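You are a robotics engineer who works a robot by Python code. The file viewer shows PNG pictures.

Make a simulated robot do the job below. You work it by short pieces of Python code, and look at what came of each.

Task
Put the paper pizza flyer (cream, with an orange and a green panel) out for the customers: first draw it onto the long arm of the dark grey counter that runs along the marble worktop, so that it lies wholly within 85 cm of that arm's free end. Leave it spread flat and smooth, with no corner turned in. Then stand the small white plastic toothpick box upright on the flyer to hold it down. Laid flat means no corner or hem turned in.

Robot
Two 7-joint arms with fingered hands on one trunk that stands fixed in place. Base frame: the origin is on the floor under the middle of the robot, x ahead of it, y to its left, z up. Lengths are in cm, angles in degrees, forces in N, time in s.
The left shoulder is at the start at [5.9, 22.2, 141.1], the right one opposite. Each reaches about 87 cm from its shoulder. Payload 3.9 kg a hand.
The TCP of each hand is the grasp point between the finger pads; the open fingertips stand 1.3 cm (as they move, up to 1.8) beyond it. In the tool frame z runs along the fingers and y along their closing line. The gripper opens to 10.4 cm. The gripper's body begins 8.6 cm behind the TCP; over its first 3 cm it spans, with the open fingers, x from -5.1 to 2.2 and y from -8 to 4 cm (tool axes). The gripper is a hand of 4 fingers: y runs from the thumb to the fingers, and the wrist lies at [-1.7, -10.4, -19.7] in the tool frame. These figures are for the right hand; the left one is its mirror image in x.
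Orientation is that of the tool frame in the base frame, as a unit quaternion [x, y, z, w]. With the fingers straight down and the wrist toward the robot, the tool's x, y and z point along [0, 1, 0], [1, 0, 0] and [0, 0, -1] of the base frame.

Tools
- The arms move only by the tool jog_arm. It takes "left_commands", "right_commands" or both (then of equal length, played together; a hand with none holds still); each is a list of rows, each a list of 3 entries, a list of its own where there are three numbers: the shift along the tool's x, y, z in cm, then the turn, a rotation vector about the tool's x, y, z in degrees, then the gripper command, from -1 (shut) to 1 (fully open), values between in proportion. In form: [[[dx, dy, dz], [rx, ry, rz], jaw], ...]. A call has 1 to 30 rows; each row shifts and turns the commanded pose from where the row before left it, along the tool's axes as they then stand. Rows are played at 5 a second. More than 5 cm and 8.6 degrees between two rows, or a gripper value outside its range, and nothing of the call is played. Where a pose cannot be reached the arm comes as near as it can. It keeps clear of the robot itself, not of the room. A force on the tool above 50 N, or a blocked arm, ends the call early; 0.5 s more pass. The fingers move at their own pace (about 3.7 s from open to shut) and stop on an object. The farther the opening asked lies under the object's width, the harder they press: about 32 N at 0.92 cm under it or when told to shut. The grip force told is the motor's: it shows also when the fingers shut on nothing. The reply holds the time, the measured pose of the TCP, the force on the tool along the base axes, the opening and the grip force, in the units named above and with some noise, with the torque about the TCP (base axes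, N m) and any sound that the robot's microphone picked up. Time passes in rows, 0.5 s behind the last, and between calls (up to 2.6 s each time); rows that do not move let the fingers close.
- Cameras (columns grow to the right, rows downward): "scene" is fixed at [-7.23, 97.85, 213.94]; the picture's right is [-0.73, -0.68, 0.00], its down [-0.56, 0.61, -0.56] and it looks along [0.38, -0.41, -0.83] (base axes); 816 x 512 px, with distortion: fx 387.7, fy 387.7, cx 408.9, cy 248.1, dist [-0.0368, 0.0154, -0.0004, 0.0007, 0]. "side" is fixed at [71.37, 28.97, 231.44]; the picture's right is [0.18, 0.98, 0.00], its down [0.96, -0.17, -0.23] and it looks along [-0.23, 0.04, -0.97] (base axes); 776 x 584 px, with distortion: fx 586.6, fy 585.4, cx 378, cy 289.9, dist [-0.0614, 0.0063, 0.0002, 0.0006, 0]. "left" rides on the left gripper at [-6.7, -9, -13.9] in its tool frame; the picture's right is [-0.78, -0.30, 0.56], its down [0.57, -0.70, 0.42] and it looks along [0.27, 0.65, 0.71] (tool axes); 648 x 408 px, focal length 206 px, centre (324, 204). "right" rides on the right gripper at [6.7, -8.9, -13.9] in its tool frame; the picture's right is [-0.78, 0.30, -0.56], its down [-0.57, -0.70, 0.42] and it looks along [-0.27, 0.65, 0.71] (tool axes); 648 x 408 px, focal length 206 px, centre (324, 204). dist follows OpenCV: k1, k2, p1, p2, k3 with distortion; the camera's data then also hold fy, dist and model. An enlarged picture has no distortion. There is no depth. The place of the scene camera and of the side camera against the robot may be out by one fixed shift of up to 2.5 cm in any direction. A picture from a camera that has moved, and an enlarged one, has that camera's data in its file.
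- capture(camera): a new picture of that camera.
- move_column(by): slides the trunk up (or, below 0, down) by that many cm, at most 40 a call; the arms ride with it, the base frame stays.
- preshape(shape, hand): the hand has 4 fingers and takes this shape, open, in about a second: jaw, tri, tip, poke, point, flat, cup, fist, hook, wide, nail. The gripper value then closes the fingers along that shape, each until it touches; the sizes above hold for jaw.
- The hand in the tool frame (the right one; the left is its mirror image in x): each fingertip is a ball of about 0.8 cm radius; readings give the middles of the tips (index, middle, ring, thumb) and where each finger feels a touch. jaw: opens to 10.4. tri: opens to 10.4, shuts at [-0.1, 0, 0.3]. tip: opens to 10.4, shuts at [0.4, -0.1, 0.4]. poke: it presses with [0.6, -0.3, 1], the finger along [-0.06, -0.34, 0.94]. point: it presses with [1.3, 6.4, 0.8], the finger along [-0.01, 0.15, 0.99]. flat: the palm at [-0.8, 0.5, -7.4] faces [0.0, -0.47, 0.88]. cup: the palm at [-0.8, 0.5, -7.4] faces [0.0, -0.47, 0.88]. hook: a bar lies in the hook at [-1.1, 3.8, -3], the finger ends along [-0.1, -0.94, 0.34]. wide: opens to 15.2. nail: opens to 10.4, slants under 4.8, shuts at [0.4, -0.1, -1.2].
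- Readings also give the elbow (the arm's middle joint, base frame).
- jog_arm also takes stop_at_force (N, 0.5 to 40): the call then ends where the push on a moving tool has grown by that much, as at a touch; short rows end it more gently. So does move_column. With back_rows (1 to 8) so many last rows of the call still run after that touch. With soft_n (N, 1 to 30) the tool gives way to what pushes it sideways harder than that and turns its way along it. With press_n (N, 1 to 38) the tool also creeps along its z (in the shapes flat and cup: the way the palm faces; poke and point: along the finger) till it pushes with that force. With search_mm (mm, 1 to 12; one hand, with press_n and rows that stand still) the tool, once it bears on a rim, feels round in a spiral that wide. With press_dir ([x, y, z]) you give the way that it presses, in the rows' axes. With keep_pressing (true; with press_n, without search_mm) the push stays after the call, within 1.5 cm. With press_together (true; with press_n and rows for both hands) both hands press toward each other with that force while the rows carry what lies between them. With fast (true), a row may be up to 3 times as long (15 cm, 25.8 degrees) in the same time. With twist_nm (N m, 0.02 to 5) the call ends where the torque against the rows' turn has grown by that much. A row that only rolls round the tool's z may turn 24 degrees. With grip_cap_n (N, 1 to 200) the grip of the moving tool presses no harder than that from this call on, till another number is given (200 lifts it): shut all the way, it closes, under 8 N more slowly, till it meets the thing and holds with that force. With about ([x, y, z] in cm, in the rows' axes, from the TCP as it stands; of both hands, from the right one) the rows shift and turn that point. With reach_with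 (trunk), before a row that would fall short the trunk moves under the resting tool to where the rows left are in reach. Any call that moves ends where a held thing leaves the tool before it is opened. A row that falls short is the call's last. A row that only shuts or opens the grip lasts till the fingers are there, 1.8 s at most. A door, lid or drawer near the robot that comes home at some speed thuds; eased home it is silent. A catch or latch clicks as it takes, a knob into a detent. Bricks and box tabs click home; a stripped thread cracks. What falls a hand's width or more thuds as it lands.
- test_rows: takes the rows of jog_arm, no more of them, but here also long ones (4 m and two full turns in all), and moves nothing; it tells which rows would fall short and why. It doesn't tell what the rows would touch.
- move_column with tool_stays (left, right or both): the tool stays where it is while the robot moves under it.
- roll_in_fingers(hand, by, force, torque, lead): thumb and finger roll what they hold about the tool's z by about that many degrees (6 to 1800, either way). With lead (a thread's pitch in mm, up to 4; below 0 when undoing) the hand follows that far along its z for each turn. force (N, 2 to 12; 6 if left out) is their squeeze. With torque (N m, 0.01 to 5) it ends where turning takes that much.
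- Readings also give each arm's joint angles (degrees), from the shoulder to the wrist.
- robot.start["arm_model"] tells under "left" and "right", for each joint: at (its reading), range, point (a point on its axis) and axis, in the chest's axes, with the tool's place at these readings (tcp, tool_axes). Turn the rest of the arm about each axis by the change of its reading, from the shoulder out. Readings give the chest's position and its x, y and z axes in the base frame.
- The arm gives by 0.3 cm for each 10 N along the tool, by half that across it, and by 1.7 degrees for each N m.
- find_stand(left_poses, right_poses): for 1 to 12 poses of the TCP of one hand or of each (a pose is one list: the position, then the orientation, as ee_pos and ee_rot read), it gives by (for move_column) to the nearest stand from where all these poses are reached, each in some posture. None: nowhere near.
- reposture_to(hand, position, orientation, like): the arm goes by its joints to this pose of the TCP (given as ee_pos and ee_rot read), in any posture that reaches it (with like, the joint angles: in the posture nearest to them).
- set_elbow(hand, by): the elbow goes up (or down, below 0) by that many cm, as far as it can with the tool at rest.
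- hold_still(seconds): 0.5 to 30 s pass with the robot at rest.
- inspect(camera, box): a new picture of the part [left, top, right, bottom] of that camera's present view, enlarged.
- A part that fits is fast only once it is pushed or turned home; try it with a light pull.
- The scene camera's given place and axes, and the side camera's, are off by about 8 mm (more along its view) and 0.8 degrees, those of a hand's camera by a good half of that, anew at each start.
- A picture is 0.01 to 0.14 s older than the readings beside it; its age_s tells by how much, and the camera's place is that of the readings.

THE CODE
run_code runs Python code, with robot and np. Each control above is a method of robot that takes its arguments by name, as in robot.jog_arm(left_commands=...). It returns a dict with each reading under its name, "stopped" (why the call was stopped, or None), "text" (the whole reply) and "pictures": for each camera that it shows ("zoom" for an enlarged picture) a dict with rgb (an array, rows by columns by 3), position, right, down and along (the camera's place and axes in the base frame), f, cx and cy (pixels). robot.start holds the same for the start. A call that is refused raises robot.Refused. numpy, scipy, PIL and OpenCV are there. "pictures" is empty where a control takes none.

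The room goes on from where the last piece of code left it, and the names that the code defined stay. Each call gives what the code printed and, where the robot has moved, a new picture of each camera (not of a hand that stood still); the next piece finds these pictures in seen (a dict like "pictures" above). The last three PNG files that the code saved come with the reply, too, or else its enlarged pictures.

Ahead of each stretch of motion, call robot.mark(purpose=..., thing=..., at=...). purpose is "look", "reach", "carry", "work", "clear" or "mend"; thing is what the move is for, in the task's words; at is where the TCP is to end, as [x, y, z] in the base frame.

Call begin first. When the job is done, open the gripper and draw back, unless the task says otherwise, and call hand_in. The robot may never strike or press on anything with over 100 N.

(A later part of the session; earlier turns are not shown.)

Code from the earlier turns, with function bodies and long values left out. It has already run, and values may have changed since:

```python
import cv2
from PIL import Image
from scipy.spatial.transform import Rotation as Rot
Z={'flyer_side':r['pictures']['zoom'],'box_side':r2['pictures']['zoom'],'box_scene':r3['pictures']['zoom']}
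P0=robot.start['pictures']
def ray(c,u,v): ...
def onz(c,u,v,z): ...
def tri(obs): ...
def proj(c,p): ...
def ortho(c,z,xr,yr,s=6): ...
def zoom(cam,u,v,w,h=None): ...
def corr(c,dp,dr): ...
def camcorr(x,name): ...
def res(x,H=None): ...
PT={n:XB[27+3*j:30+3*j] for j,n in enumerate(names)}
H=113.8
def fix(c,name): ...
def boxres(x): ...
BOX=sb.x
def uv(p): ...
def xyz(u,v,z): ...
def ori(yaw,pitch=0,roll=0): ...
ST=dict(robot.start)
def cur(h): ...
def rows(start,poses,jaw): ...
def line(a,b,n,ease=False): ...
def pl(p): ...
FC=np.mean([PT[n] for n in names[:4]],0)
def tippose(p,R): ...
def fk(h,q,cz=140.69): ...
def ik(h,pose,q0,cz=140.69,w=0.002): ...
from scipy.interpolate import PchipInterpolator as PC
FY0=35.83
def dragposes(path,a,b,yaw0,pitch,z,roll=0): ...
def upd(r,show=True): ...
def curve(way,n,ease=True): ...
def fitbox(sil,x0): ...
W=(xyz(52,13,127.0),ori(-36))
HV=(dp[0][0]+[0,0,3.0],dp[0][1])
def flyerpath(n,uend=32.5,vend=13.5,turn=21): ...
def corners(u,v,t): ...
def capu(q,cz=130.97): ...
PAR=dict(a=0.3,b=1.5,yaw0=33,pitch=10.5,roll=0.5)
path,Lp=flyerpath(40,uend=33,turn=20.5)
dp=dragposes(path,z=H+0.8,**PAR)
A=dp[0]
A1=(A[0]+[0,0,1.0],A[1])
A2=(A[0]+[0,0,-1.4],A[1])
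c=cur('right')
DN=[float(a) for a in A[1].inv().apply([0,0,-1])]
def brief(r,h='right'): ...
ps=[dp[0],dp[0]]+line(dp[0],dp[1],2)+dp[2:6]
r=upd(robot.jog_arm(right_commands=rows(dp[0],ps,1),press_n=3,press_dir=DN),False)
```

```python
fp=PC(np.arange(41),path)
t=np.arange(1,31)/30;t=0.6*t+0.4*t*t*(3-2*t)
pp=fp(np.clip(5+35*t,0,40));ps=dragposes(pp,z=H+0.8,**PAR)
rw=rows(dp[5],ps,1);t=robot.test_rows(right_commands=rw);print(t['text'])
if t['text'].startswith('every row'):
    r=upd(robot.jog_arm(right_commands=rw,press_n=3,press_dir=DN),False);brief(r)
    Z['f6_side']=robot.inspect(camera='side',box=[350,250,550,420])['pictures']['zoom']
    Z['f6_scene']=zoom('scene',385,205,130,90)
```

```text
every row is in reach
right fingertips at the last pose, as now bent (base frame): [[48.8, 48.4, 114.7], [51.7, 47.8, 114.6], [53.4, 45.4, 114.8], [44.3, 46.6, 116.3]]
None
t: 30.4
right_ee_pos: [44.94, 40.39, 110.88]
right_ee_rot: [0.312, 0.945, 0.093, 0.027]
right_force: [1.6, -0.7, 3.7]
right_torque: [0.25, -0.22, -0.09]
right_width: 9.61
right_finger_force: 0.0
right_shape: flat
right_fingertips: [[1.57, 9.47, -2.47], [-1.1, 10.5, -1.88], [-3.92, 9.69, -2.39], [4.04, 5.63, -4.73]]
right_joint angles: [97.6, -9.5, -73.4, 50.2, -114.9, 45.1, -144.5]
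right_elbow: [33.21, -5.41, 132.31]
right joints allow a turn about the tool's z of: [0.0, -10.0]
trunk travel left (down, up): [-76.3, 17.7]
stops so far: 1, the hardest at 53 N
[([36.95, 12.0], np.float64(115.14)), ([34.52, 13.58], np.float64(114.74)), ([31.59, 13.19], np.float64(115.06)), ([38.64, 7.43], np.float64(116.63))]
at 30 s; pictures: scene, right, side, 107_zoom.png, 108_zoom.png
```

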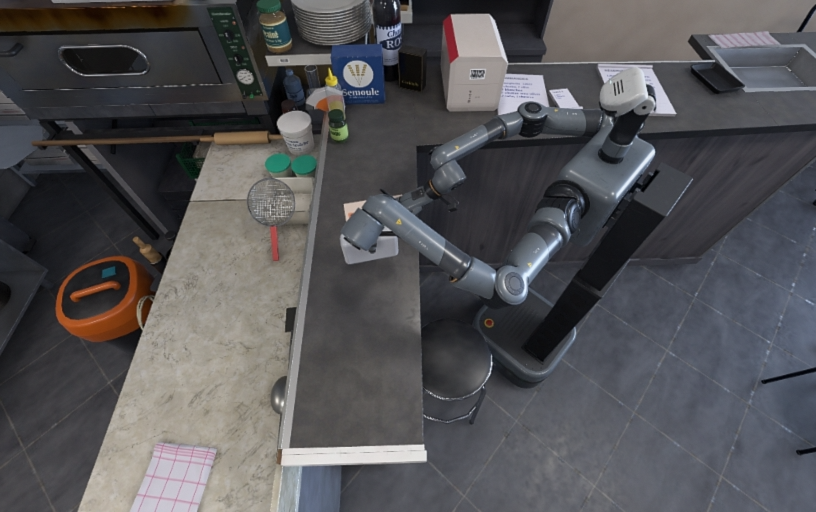

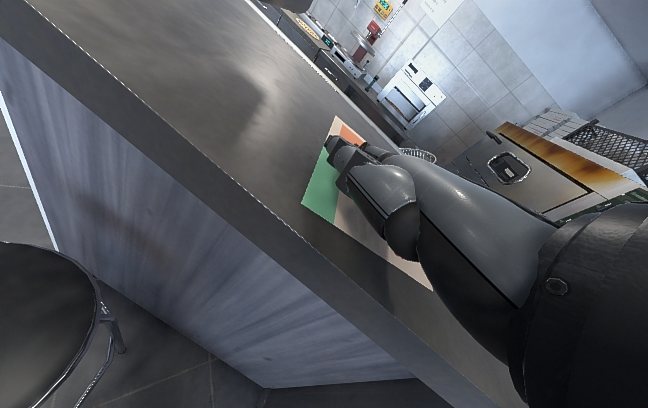

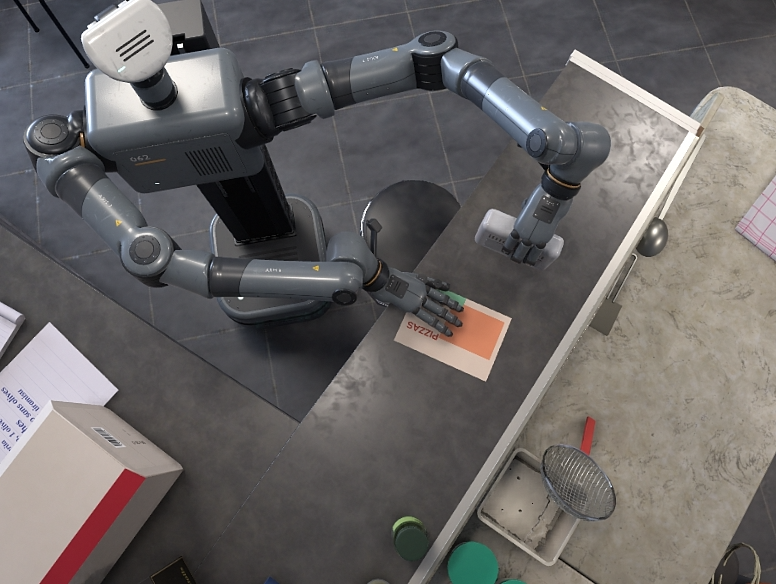

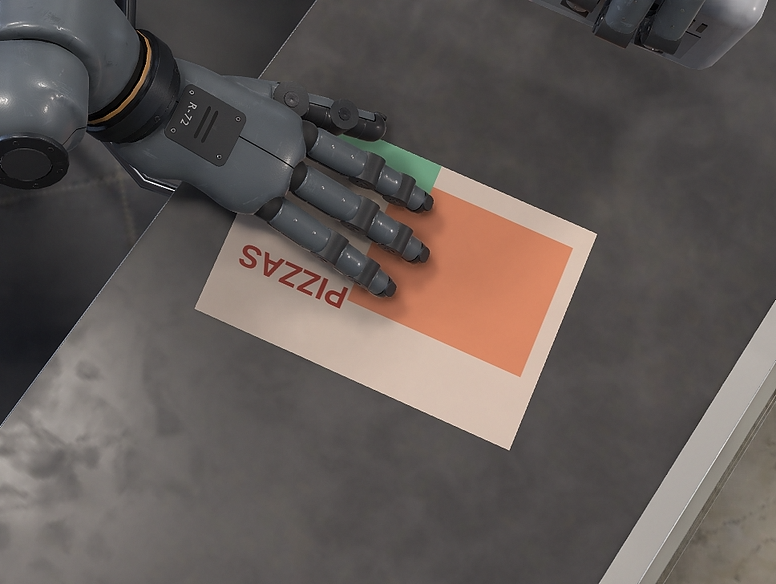

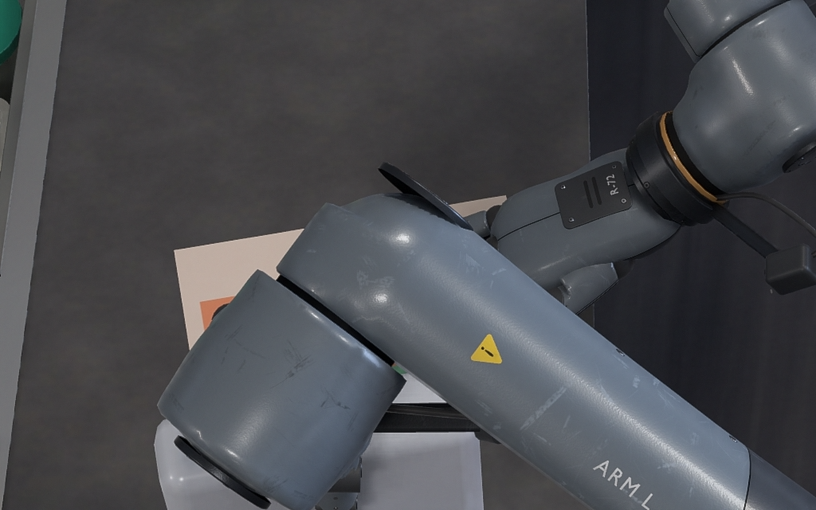

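```python
c=fix(Z['f6_side'],'side')
pz,of,on=[onz(c,*q,113.87) for q in[(194.5,307.5),(510,450.5),(597.5,234)]];gr=pz+on-of
for p in(pz,of,on,gr): print(uv(p),'to the end (outside of trim)',round(104.3-uv(p)[0],1),'to end middle',round(np.linalg.norm((p-(PT['e1']+PT['e2'])/2)[:2]),1))
print(np.linalg.norm(pz-of),np.linalg.norm(on-of));FC2=(pz+on)/2;FY2=np.degrees(np.arctan2(*(of-pz)[1::-1]));print(FC2,uv(FC2),FY2)
print([uv(onz(fix(Z['f6_scene'],'scene'),*q,113.87)) for q in[(506,195),(174,250)]])
```

```text
[24.06  5.08] to the end (outside of trim) 80.2 to end middle 80.7
[28.08 24.68] to the end (outside of trim) 76.2 to end middle 76.5
[41.73 21.8 ] to the end (outside of trim) 62.6 to end middle 62.6
[37.72  2.2 ] to the end (outside of trim) 66.6 to end middle 67.7
20.002101889303216 13.958354914563584
[ 52.77920741  46.43826537 113.87      ] [32.9  13.44] 55.026647857270056
[array([24.08,  5.12]), array([28.18, 24.62])]
at 30 s; pictures: none, as the robot has not moved
```

```python
c=cur('right')
E=tippose(xyz(12,-3,127),ori(32,4))
robot.mark(purpose='clear',thing='pizza flyer',at=[float(a) for a in E[0]])
up=(c[0]+[0,0,2.0],c[1])
ps=[(c[0]+[0,0,0.8],c[1]),up]+curve([up,tippose(xyz(31,11.5,120),ori(51,10)),E],11)
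rw=rows(c,ps,1);t=robot.test_rows(right_commands=rw);print(t['text'])
if t['text'].startswith('every row'):
    r=upd(robot.jog_arm(right_commands=rw),False);brief(r)
    Z['f7_side']=robot.inspect(camera='side',box=[370,195,590,395])['pictures']['zoom']
    Z['b5_left']=zoom('left',340,250,260,200)
    Z['b5_scene']=zoom('scene',372,240,100,70)
```

```text
every row is in reach
right fingertips at the last pose, as now bent (base frame): [[53.0, 21.9, 127.5], [55.3, 20.2, 127.1], [56.1, 17.4, 127.5], [48.3, 21.9, 129.6]]
None
t: 33.5
right_ee_pos: [46.15, 15.76, 124.62]
right_ee_rot: [0.484, 0.875, 0.025, 0.016]
right_force: [-0.2, 1.0, 0.5]
right_torque: [0.02, 0.03, -0.01]
right_width: 9.61
right_finger_force: 0.1
right_shape: flat
right_fingertips: [[1.57, 9.47, -2.47], [-1.05, 10.63, -1.93], [-3.92, 9.69, -2.39], [4.04, 5.63, -4.73]]
right_joint angles: [110.5, 38.6, -76.6, 97.4, -98.0, 65.8, -122.9]
right_elbow: [35.03, -25.76, 145.48]
right joints allow a turn about the tool's z of: [100.0, -30.0]
trunk travel left (down, up): [-75.9, 18.1]
stops so far: 1, the hardest at 53 N
[([14.9, -3.03], np.float64(127.64)), ([12.09, -2.38], np.float64(127.18)), ([9.47, -3.89], np.float64(127.59)), ([18.11, -6.43], np.float64(129.66))]
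at 33 s; pictures: scene, right, side, 112_zoom.png, 113_zoom.png, 114_zoom.png
```

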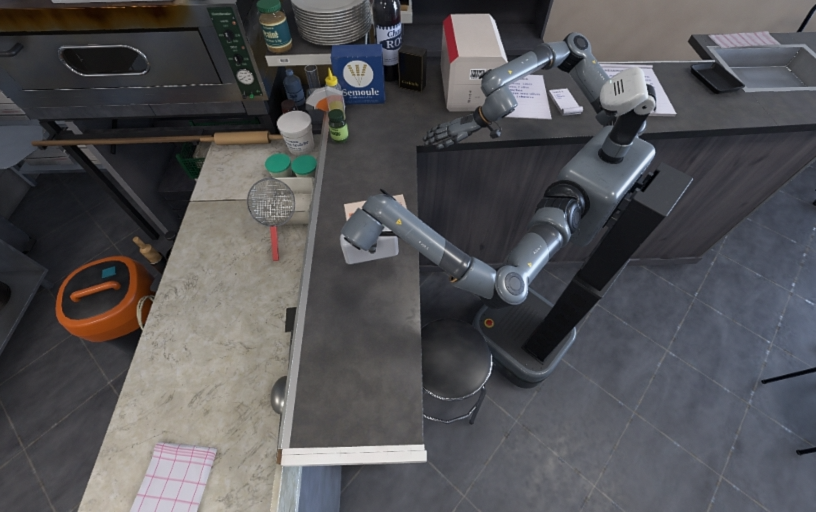

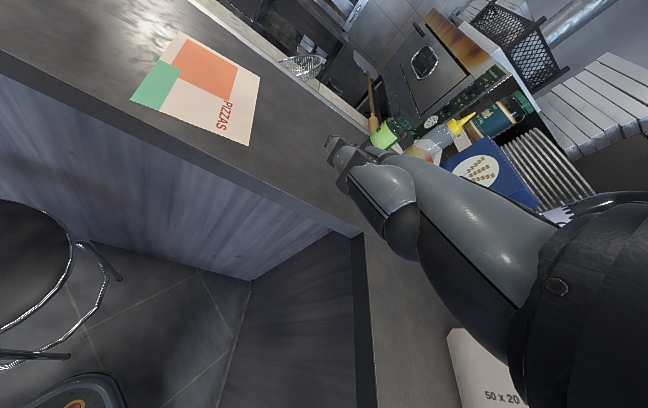

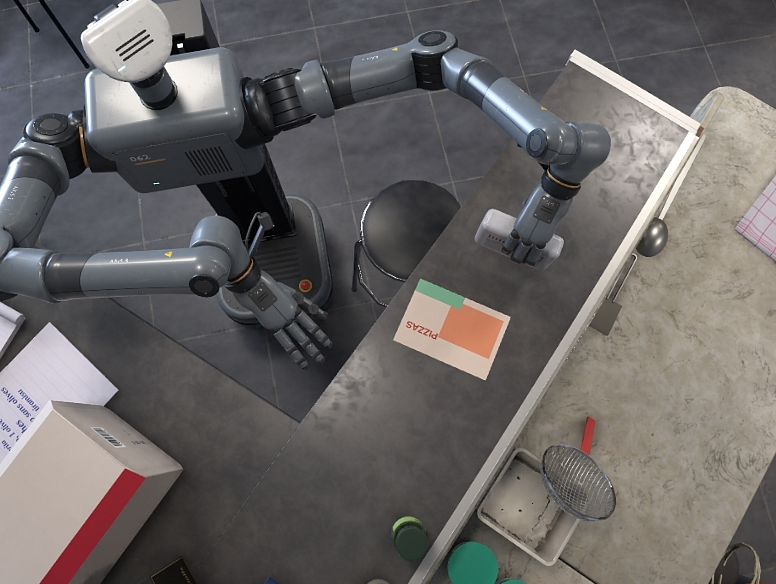

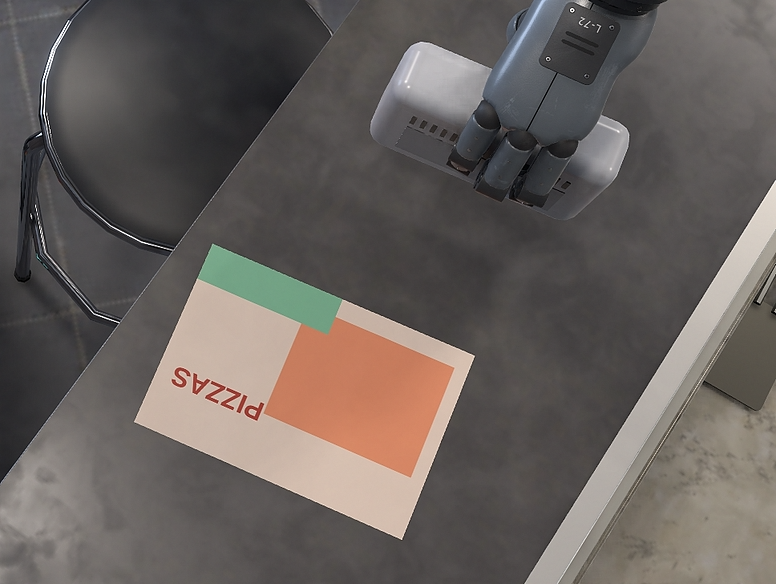

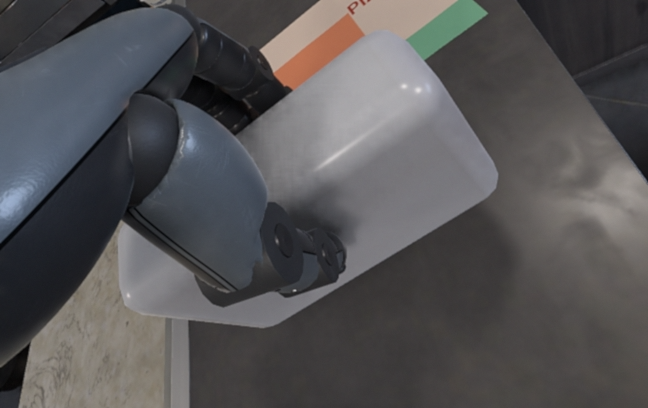

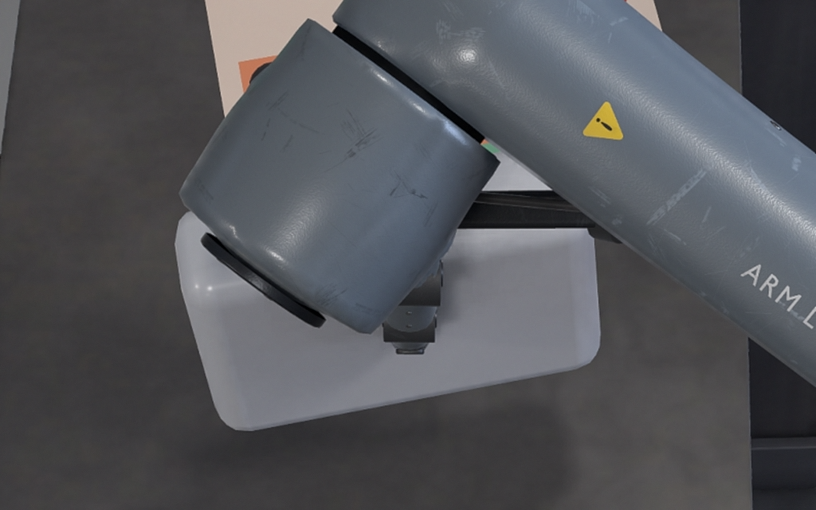

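```python
c=fix(Z['f7_side'],'side')
cs=[onz(c,*q,113.87) for q in[(134.5,421.5),(403,540),(475,355),(213,244)]];print([uv(p) for p in cs])
FC2=np.mean(cs,0);FY2=np.degrees(np.arctan2(*(cs[1]-cs[0])[1::-1]));print(FC2,FY2)
sil5={'f7_side':[[(490,68),(432,43),(420,42),(409,47),(401,58),(376,108),(371,124),(372,137),(382,147),(445,175)],[(530,208),(554,218),(566,220),(579,213),(610,183),(617,172),(629,142),(628,130),(620,122),(603,115)]],
'b5_scene':[[(187,212),(178,222),(175,242),(183,302),(217,410),(227,425),(243,431),(576,369),(592,362),(599,348),(600,330),(596,250)]],
'b5_left':[[(240,133),(366,35),(385,30),(405,38),(441,77),(496,168),(498,182),(491,195),(278,324),(262,328),(133,313),(124,305),(119,285),(118,238)]]}
B5,e,e2=fitbox(sil5,[39.5,60.5,124.5,55,0,0]);print(np.round(B5,2),e,e2)
cl=cur('left');RB=Rot.from_euler('z',B5[3],degrees=True)*Rot.from_euler('xy',B5[4:6],degrees=True)
Rrel=cl[1].inv()*RB;prel=cl[1].inv().apply(B5[:3]-cl[0]);print(prel)
RD=Rot.from_euler('z',FY2,degrees=True)*Rrel.inv()
D=(np.array([FC2[0],FC2[1],H+BOX[5]/2])-RD.apply(prel),RD);print(D[0],np.degrees((cl[1].inv()*RD).as_rotvec()))
Z['b5_side']=zoom('side',520,240,100,76)
```

```text
[array([24.  ,  4.99]), array([28.21, 24.53]), array([41.87, 21.47]), array([37.6 ,  2.04])]
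[ 52.62895404  46.32788371 113.87      ] 55.602563918596665
[3.978e+01 6.042e+01 1.244e+02 5.569e+01 3.000e-02 3.600e-01] 0.18090723013067844 0.08927154896394317
[0.28892471 0.13392538 2.07596383]
[ 52.32760347  46.18269742 120.99346219] [-0.02194312  0.3614338   0.09359916]
at 33 s; pictures: 116_zoom.png
```

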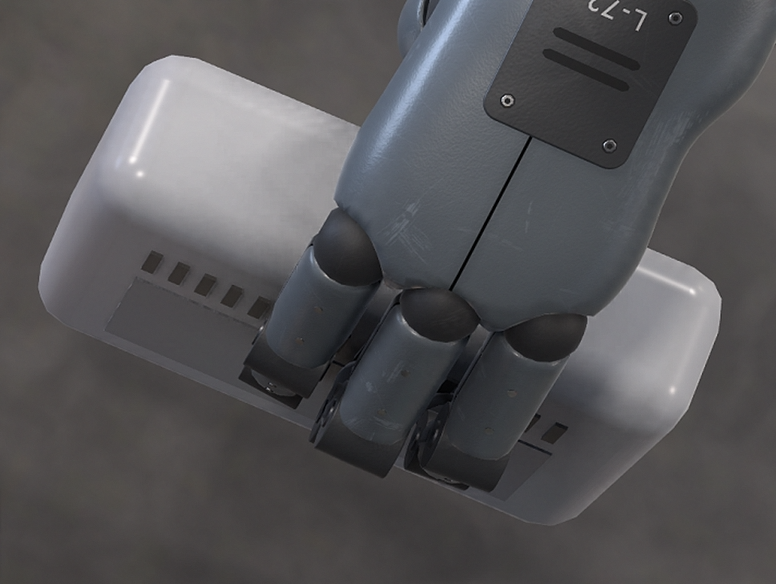

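```python
robot.mark(purpose='carry',thing='toothpick box',at=[float(a) for a in D[0]])
D1=(D[0]+[0,0,1.8],D[1]);m=W[0]+0.8*(D[0]-W[0]);m[2]=125.2
ps=curve([W,(m,D[1]),D1],11);rw=rows(W,ps,-1)
t=robot.test_rows(left_commands=rw);print(t['text'])
if t['text'].startswith('every row'):
    r=upd(robot.jog_arm(left_commands=rw),False);print(r['stopped'],r['left_ee_pos'],r['left_force'])
    if not r['stopped']:
        D2=(D[0]+[0,0,-0.9],D[1])
        r=upd(robot.jog_arm(left_commands=rows(D1,line(D1,D2,10),-1),stop_at_force=3),False);brief(r,'left')
    Z['f8_side']=robot.inspect(camera='side',box=[370,255,550,395])['pictures']['zoom']
    Z['f8_right']=zoom('right',190,80,200,150)
    Z['f8_scene']=zoom('scene',378,205,110,80)
```

```text
every row is in reach
left fingertips at the last pose, as now bent (base frame): [[54.2, 44.1, 122.3], [55.4, 45.8, 122.3], [56.6, 47.5, 122.7], [50.3, 48.2, 122.3]]
None [52.63, 46.38, 122.6] [0.8, -0.5, -0.6]
stopped in row 9 (left hand): the force on the tool changed by as much as was asked; the commanded pose now lies on the row's line, as far along as the tool got
t: 38.3
left_ee_pos: [52.62, 46.46, 120.97]
left_ee_rot: [0.89, 0.455, 0.003, 0.012]
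left_force: [1.0, -0.2, 0.7]
left_torque: [-0.01, -0.02, -0.03]
left_width: 3.91
left_finger_force: 14.1
left_shape: jaw
left_fingertips: [[-0.87, 2.71, 0.37], [1.18, 2.65, 0.39], [3.17, 2.74, 0.0], [-0.01, -2.96, 0.36]]
left_touch: [[-0.86, 2.18, 0.36], [1.04, 2.0, 0.37], [3.23, 2.07, -0.05], [0.0, -2.31, 0.26]]
left_joint angles: [-29.0, 111.3, 31.4, 93.0, 132.6, -58.1, -36.4]
left_elbow: [9.82, 48.99, 141.19]
left joints allow a turn about the tool's z of: [50.0, -170.0]
trunk travel left (down, up): [-76.0, 18.0]
stops so far: 1, the hardest at 53 N
stopped in row 9 (left hand): the force on the tool changed by as much as was asked; the commanded pose now lies on the row's line, as far along as the tool got
[([30.19, 12.99], np.float64(120.67)), ([30.63, 14.99], np.float64(120.64)), ([30.92, 16.96], np.float64(121.02)), ([35.92, 12.78], np.float64(120.54))]
at 38 s; pictures: scene, left, side, 120_zoom.png, 121_zoom.png, 122_zoom.png
```

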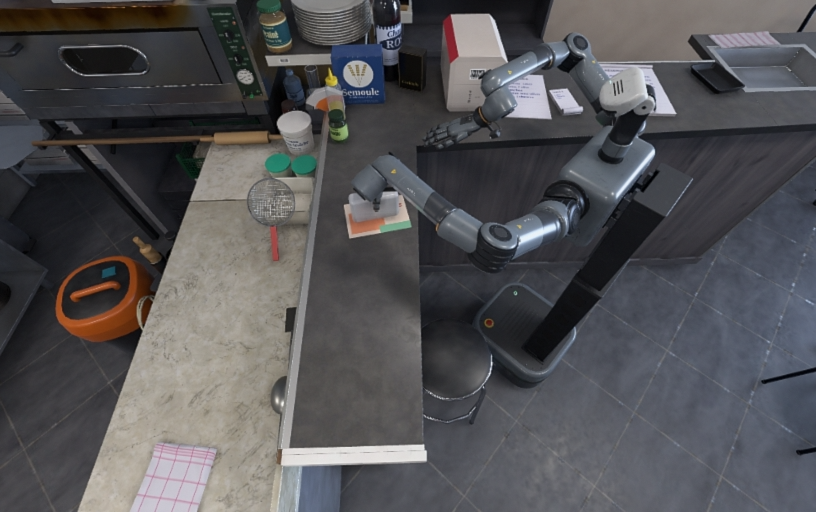

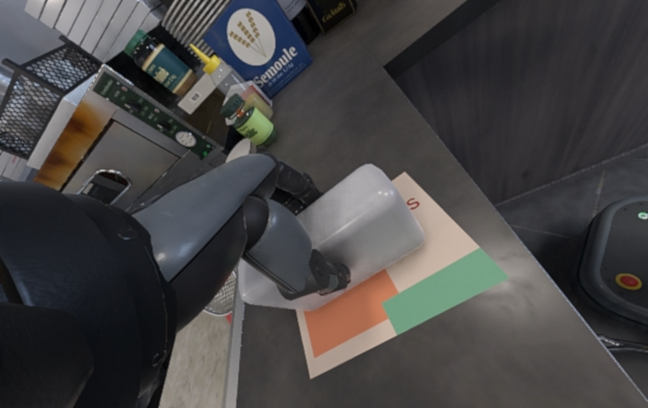

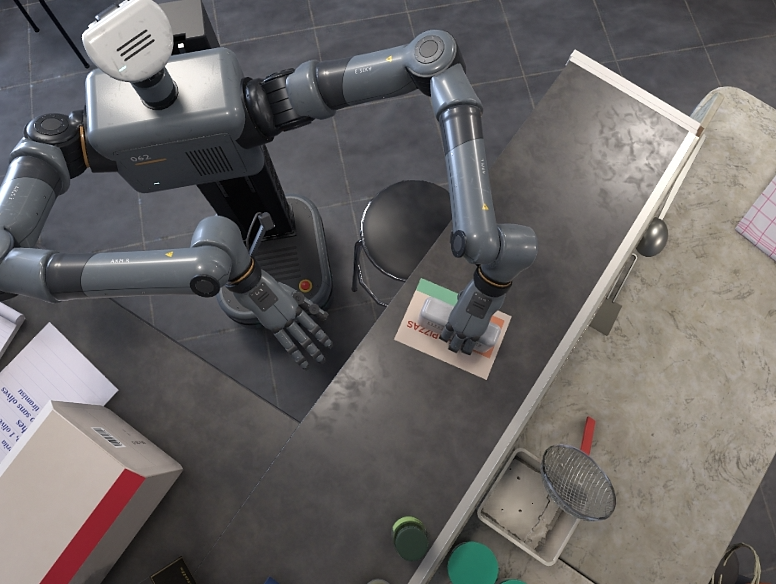

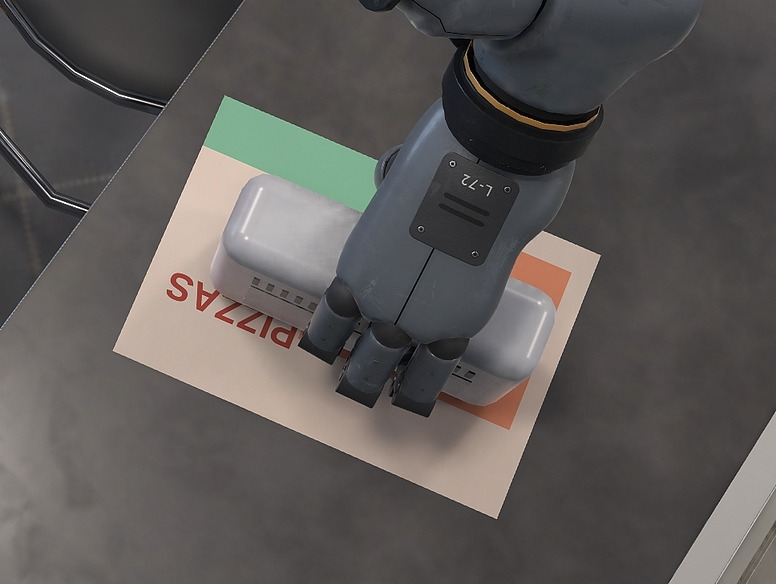

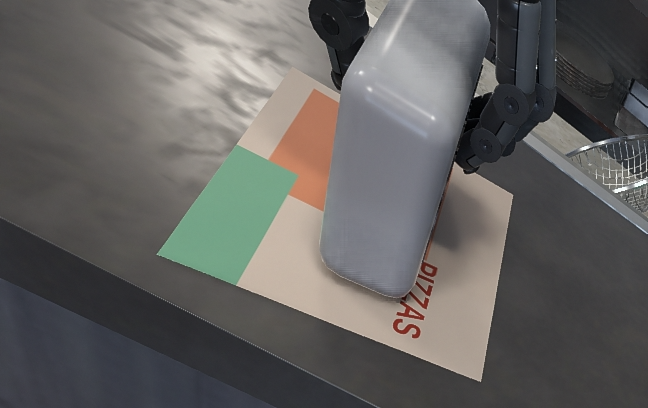

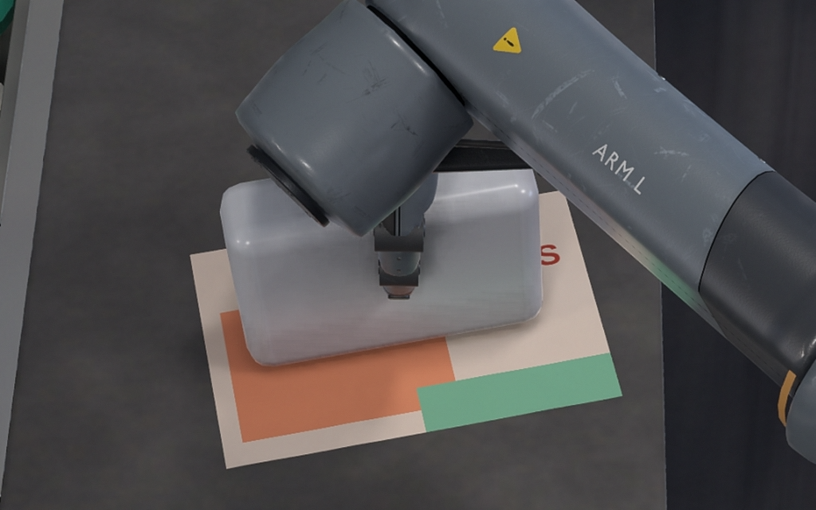

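```python
c=cur('left');EL=(xyz(42,2,138),ori(-28))
robot.mark(purpose='clear',thing='toothpick box',at=[float(a) for a in EL[0]])
r=upd(robot.jog_arm(left_commands=[[[0,0,0],[0,0,0],0.6]]),False);print(r['stopped'],r['left_width'],r.get('left_touch'))
if r['left_width']>7.5:
    ps=curve([c,(c[0]+[0,0,5],c[1]),(c[0]+[0,0,9.5],c[1]),EL],14)
    rw=rows(c,ps,1);t=robot.test_rows(left_commands=rw);print(t['text'])
    if t['text'].startswith('every row'):
        r=upd(robot.jog_arm(left_commands=rw),False);brief(r,'left')
Z['f9_side']=robot.inspect(camera='side',box=[370,255,550,395])['pictures']['zoom']
Z['f9_right']=zoom('right',190,80,200,150)
Z['f9_scene']=zoom('scene',378,205,110,80)
```

```text
None 8.34 None
every row is in reach
left fingertips at the last pose, as now bent (base frame): [[41.9, 41.8, 137.6], [43.0, 43.8, 137.6], [44.1, 45.8, 138.0], [33.7, 47.4, 137.7]]
None
t: 43.1
left_ee_pos: [38.21, 45.2, 137.93]
left_ee_rot: [0.856, 0.518, 0.005, 0.0]
left_force: [-0.2, 0.1, -0.3]
left_torque: [0.0, 0.0, -0.03]
left_width: 9.69
left_finger_force: 0.1
left_shape: jaw
left_fingertips: [[-1.19, 5.87, 0.29], [1.09, 6.01, 0.42], [3.56, 6.03, 0.13], [0.03, -6.02, 0.11]]
left_joint angles: [-13.0, 86.1, 64.3, 109.8, 112.0, -102.1, -3.9]
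left_elbow: [5.94, 51.36, 131.29]
left joints allow a turn about the tool's z of: [60.0, -80.0]
trunk travel left (down, up): [-76.0, 18.0]
stops so far: 1, the hardest at 53 N
[([36.07, 2.79], np.float64(137.66)), ([36.68, 4.99], np.float64(137.55)), ([37.46, 7.33], np.float64(137.86)), ([47.72, 0.09], np.float64(137.79))]
at 43 s; pictures: scene, left, side, 127_zoom.png, 128_zoom.png, 129_zoom.png
```

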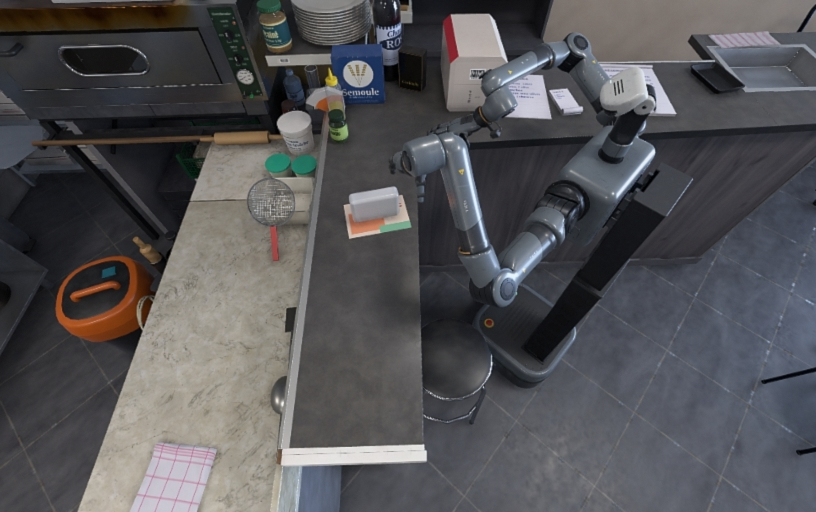

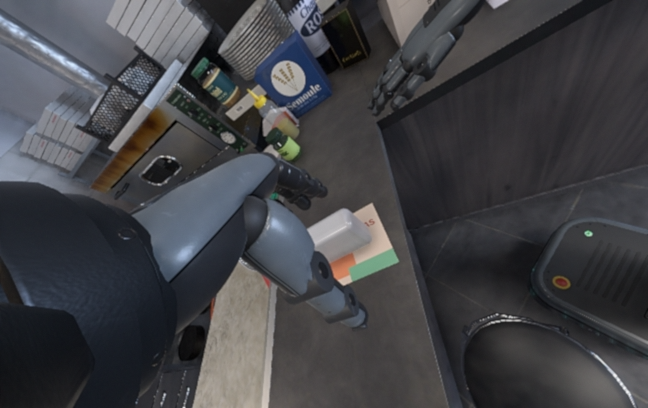

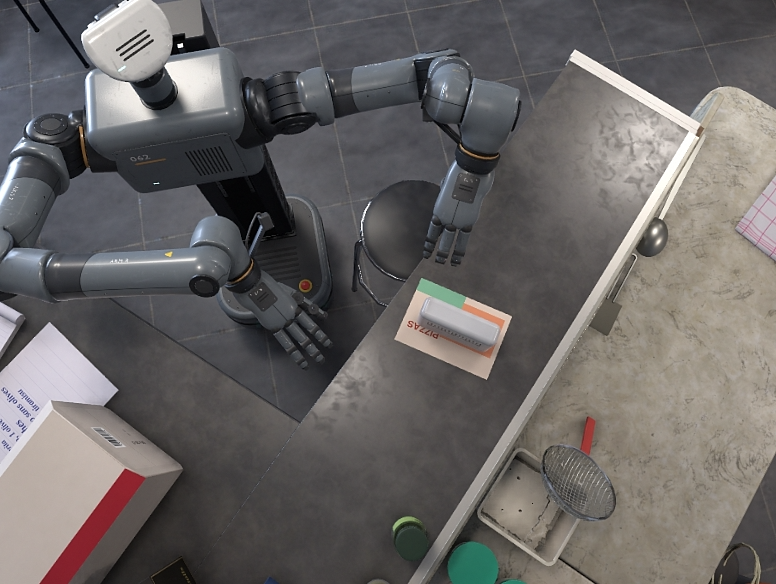

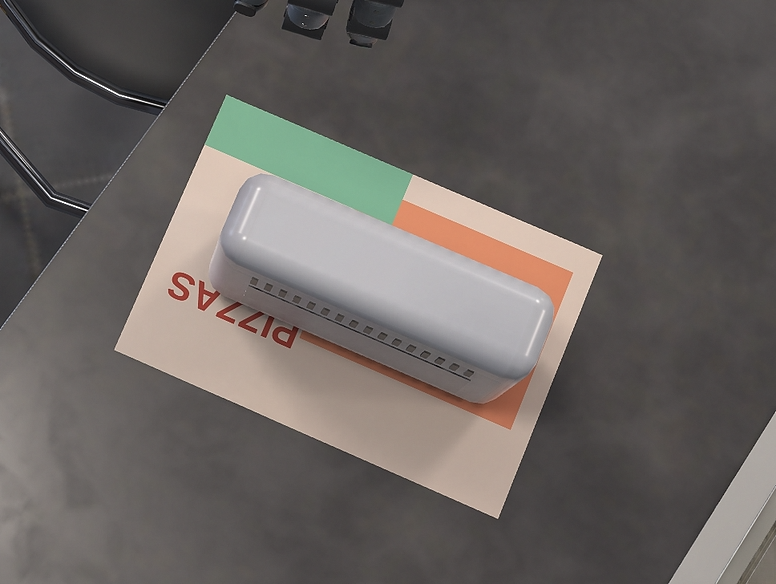

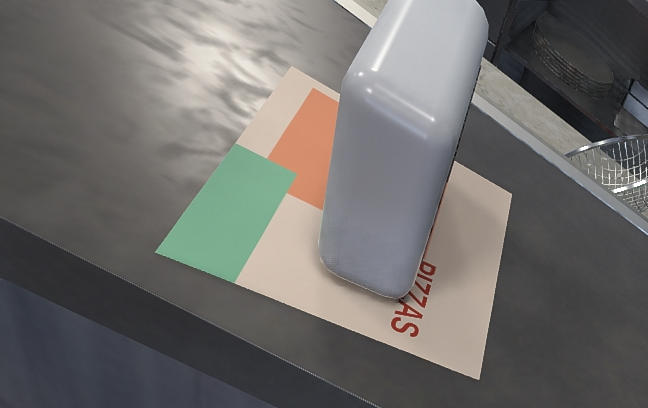

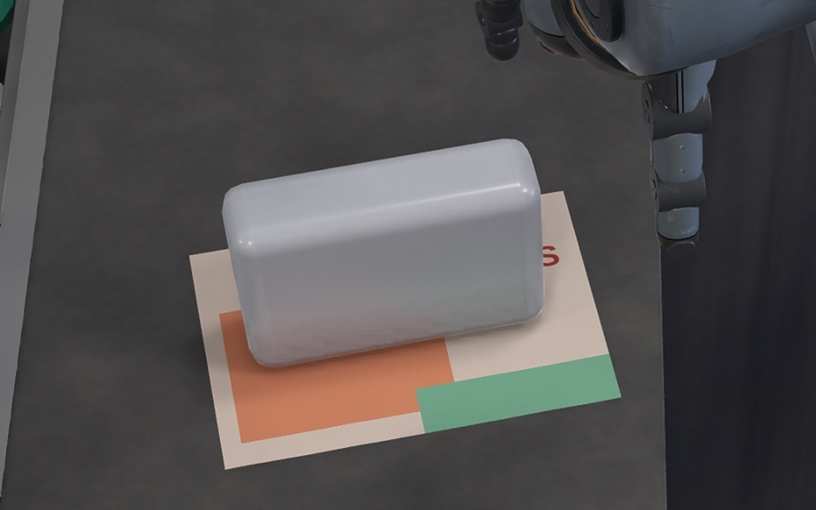

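```python
a,b=fix(Z['f9_side'],'side'),fix(Z['f9_scene'],'scene')
for s_,c_ in[((114,349.5),(563,191)),((498,518.5),(189,255.5)),((602.5,255.5),(225,469)),((226,95),(621,397))]:
    p,e=tri([(a,*s_),(b,*c_)]);print(uv(p),'z',round(p[2],2),'from free end',round(104.3-uv(p)[0],1),e)
ims=[]
for k in('scene','side'):
    d=np.abs(cv2.GaussianBlur(seen[k]['rgb'],(5,5),0).astype(int)-cv2.GaussianBlur(P0[k]['rgb'],(5,5),0)).max(2)
    Image.fromarray(np.clip(d*4,0,255).astype('u1')).save('diff_%s.png'%k)
```

```text
[24.26  5.1 ] z 113.79 from free end 80.0 [0.02, 0.02]
[28.49 24.6 ] z 113.75 from free end 75.8 [0.01, 0.01]
[42.13 21.64] z 113.74 from free end 62.2 [0.0, 0.0]
[37.88  2.14] z 113.73 from free end 66.4 [0.03, 0.03]
at 43 s; pictures: diff_scene.png, diff_side.png
```

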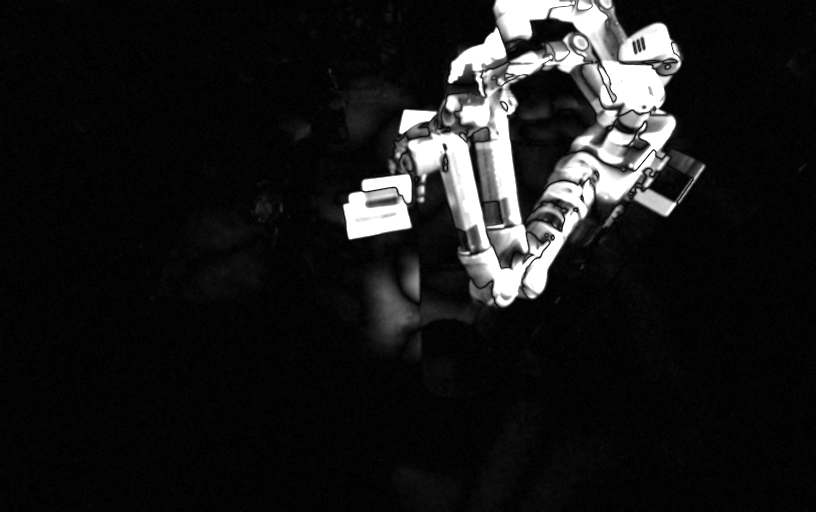

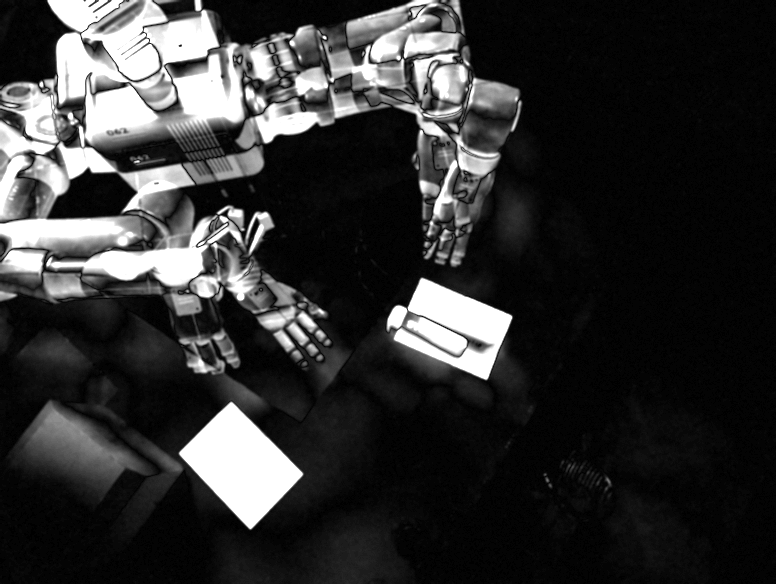

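Request:
hand_in()

```text
Handed in.
```

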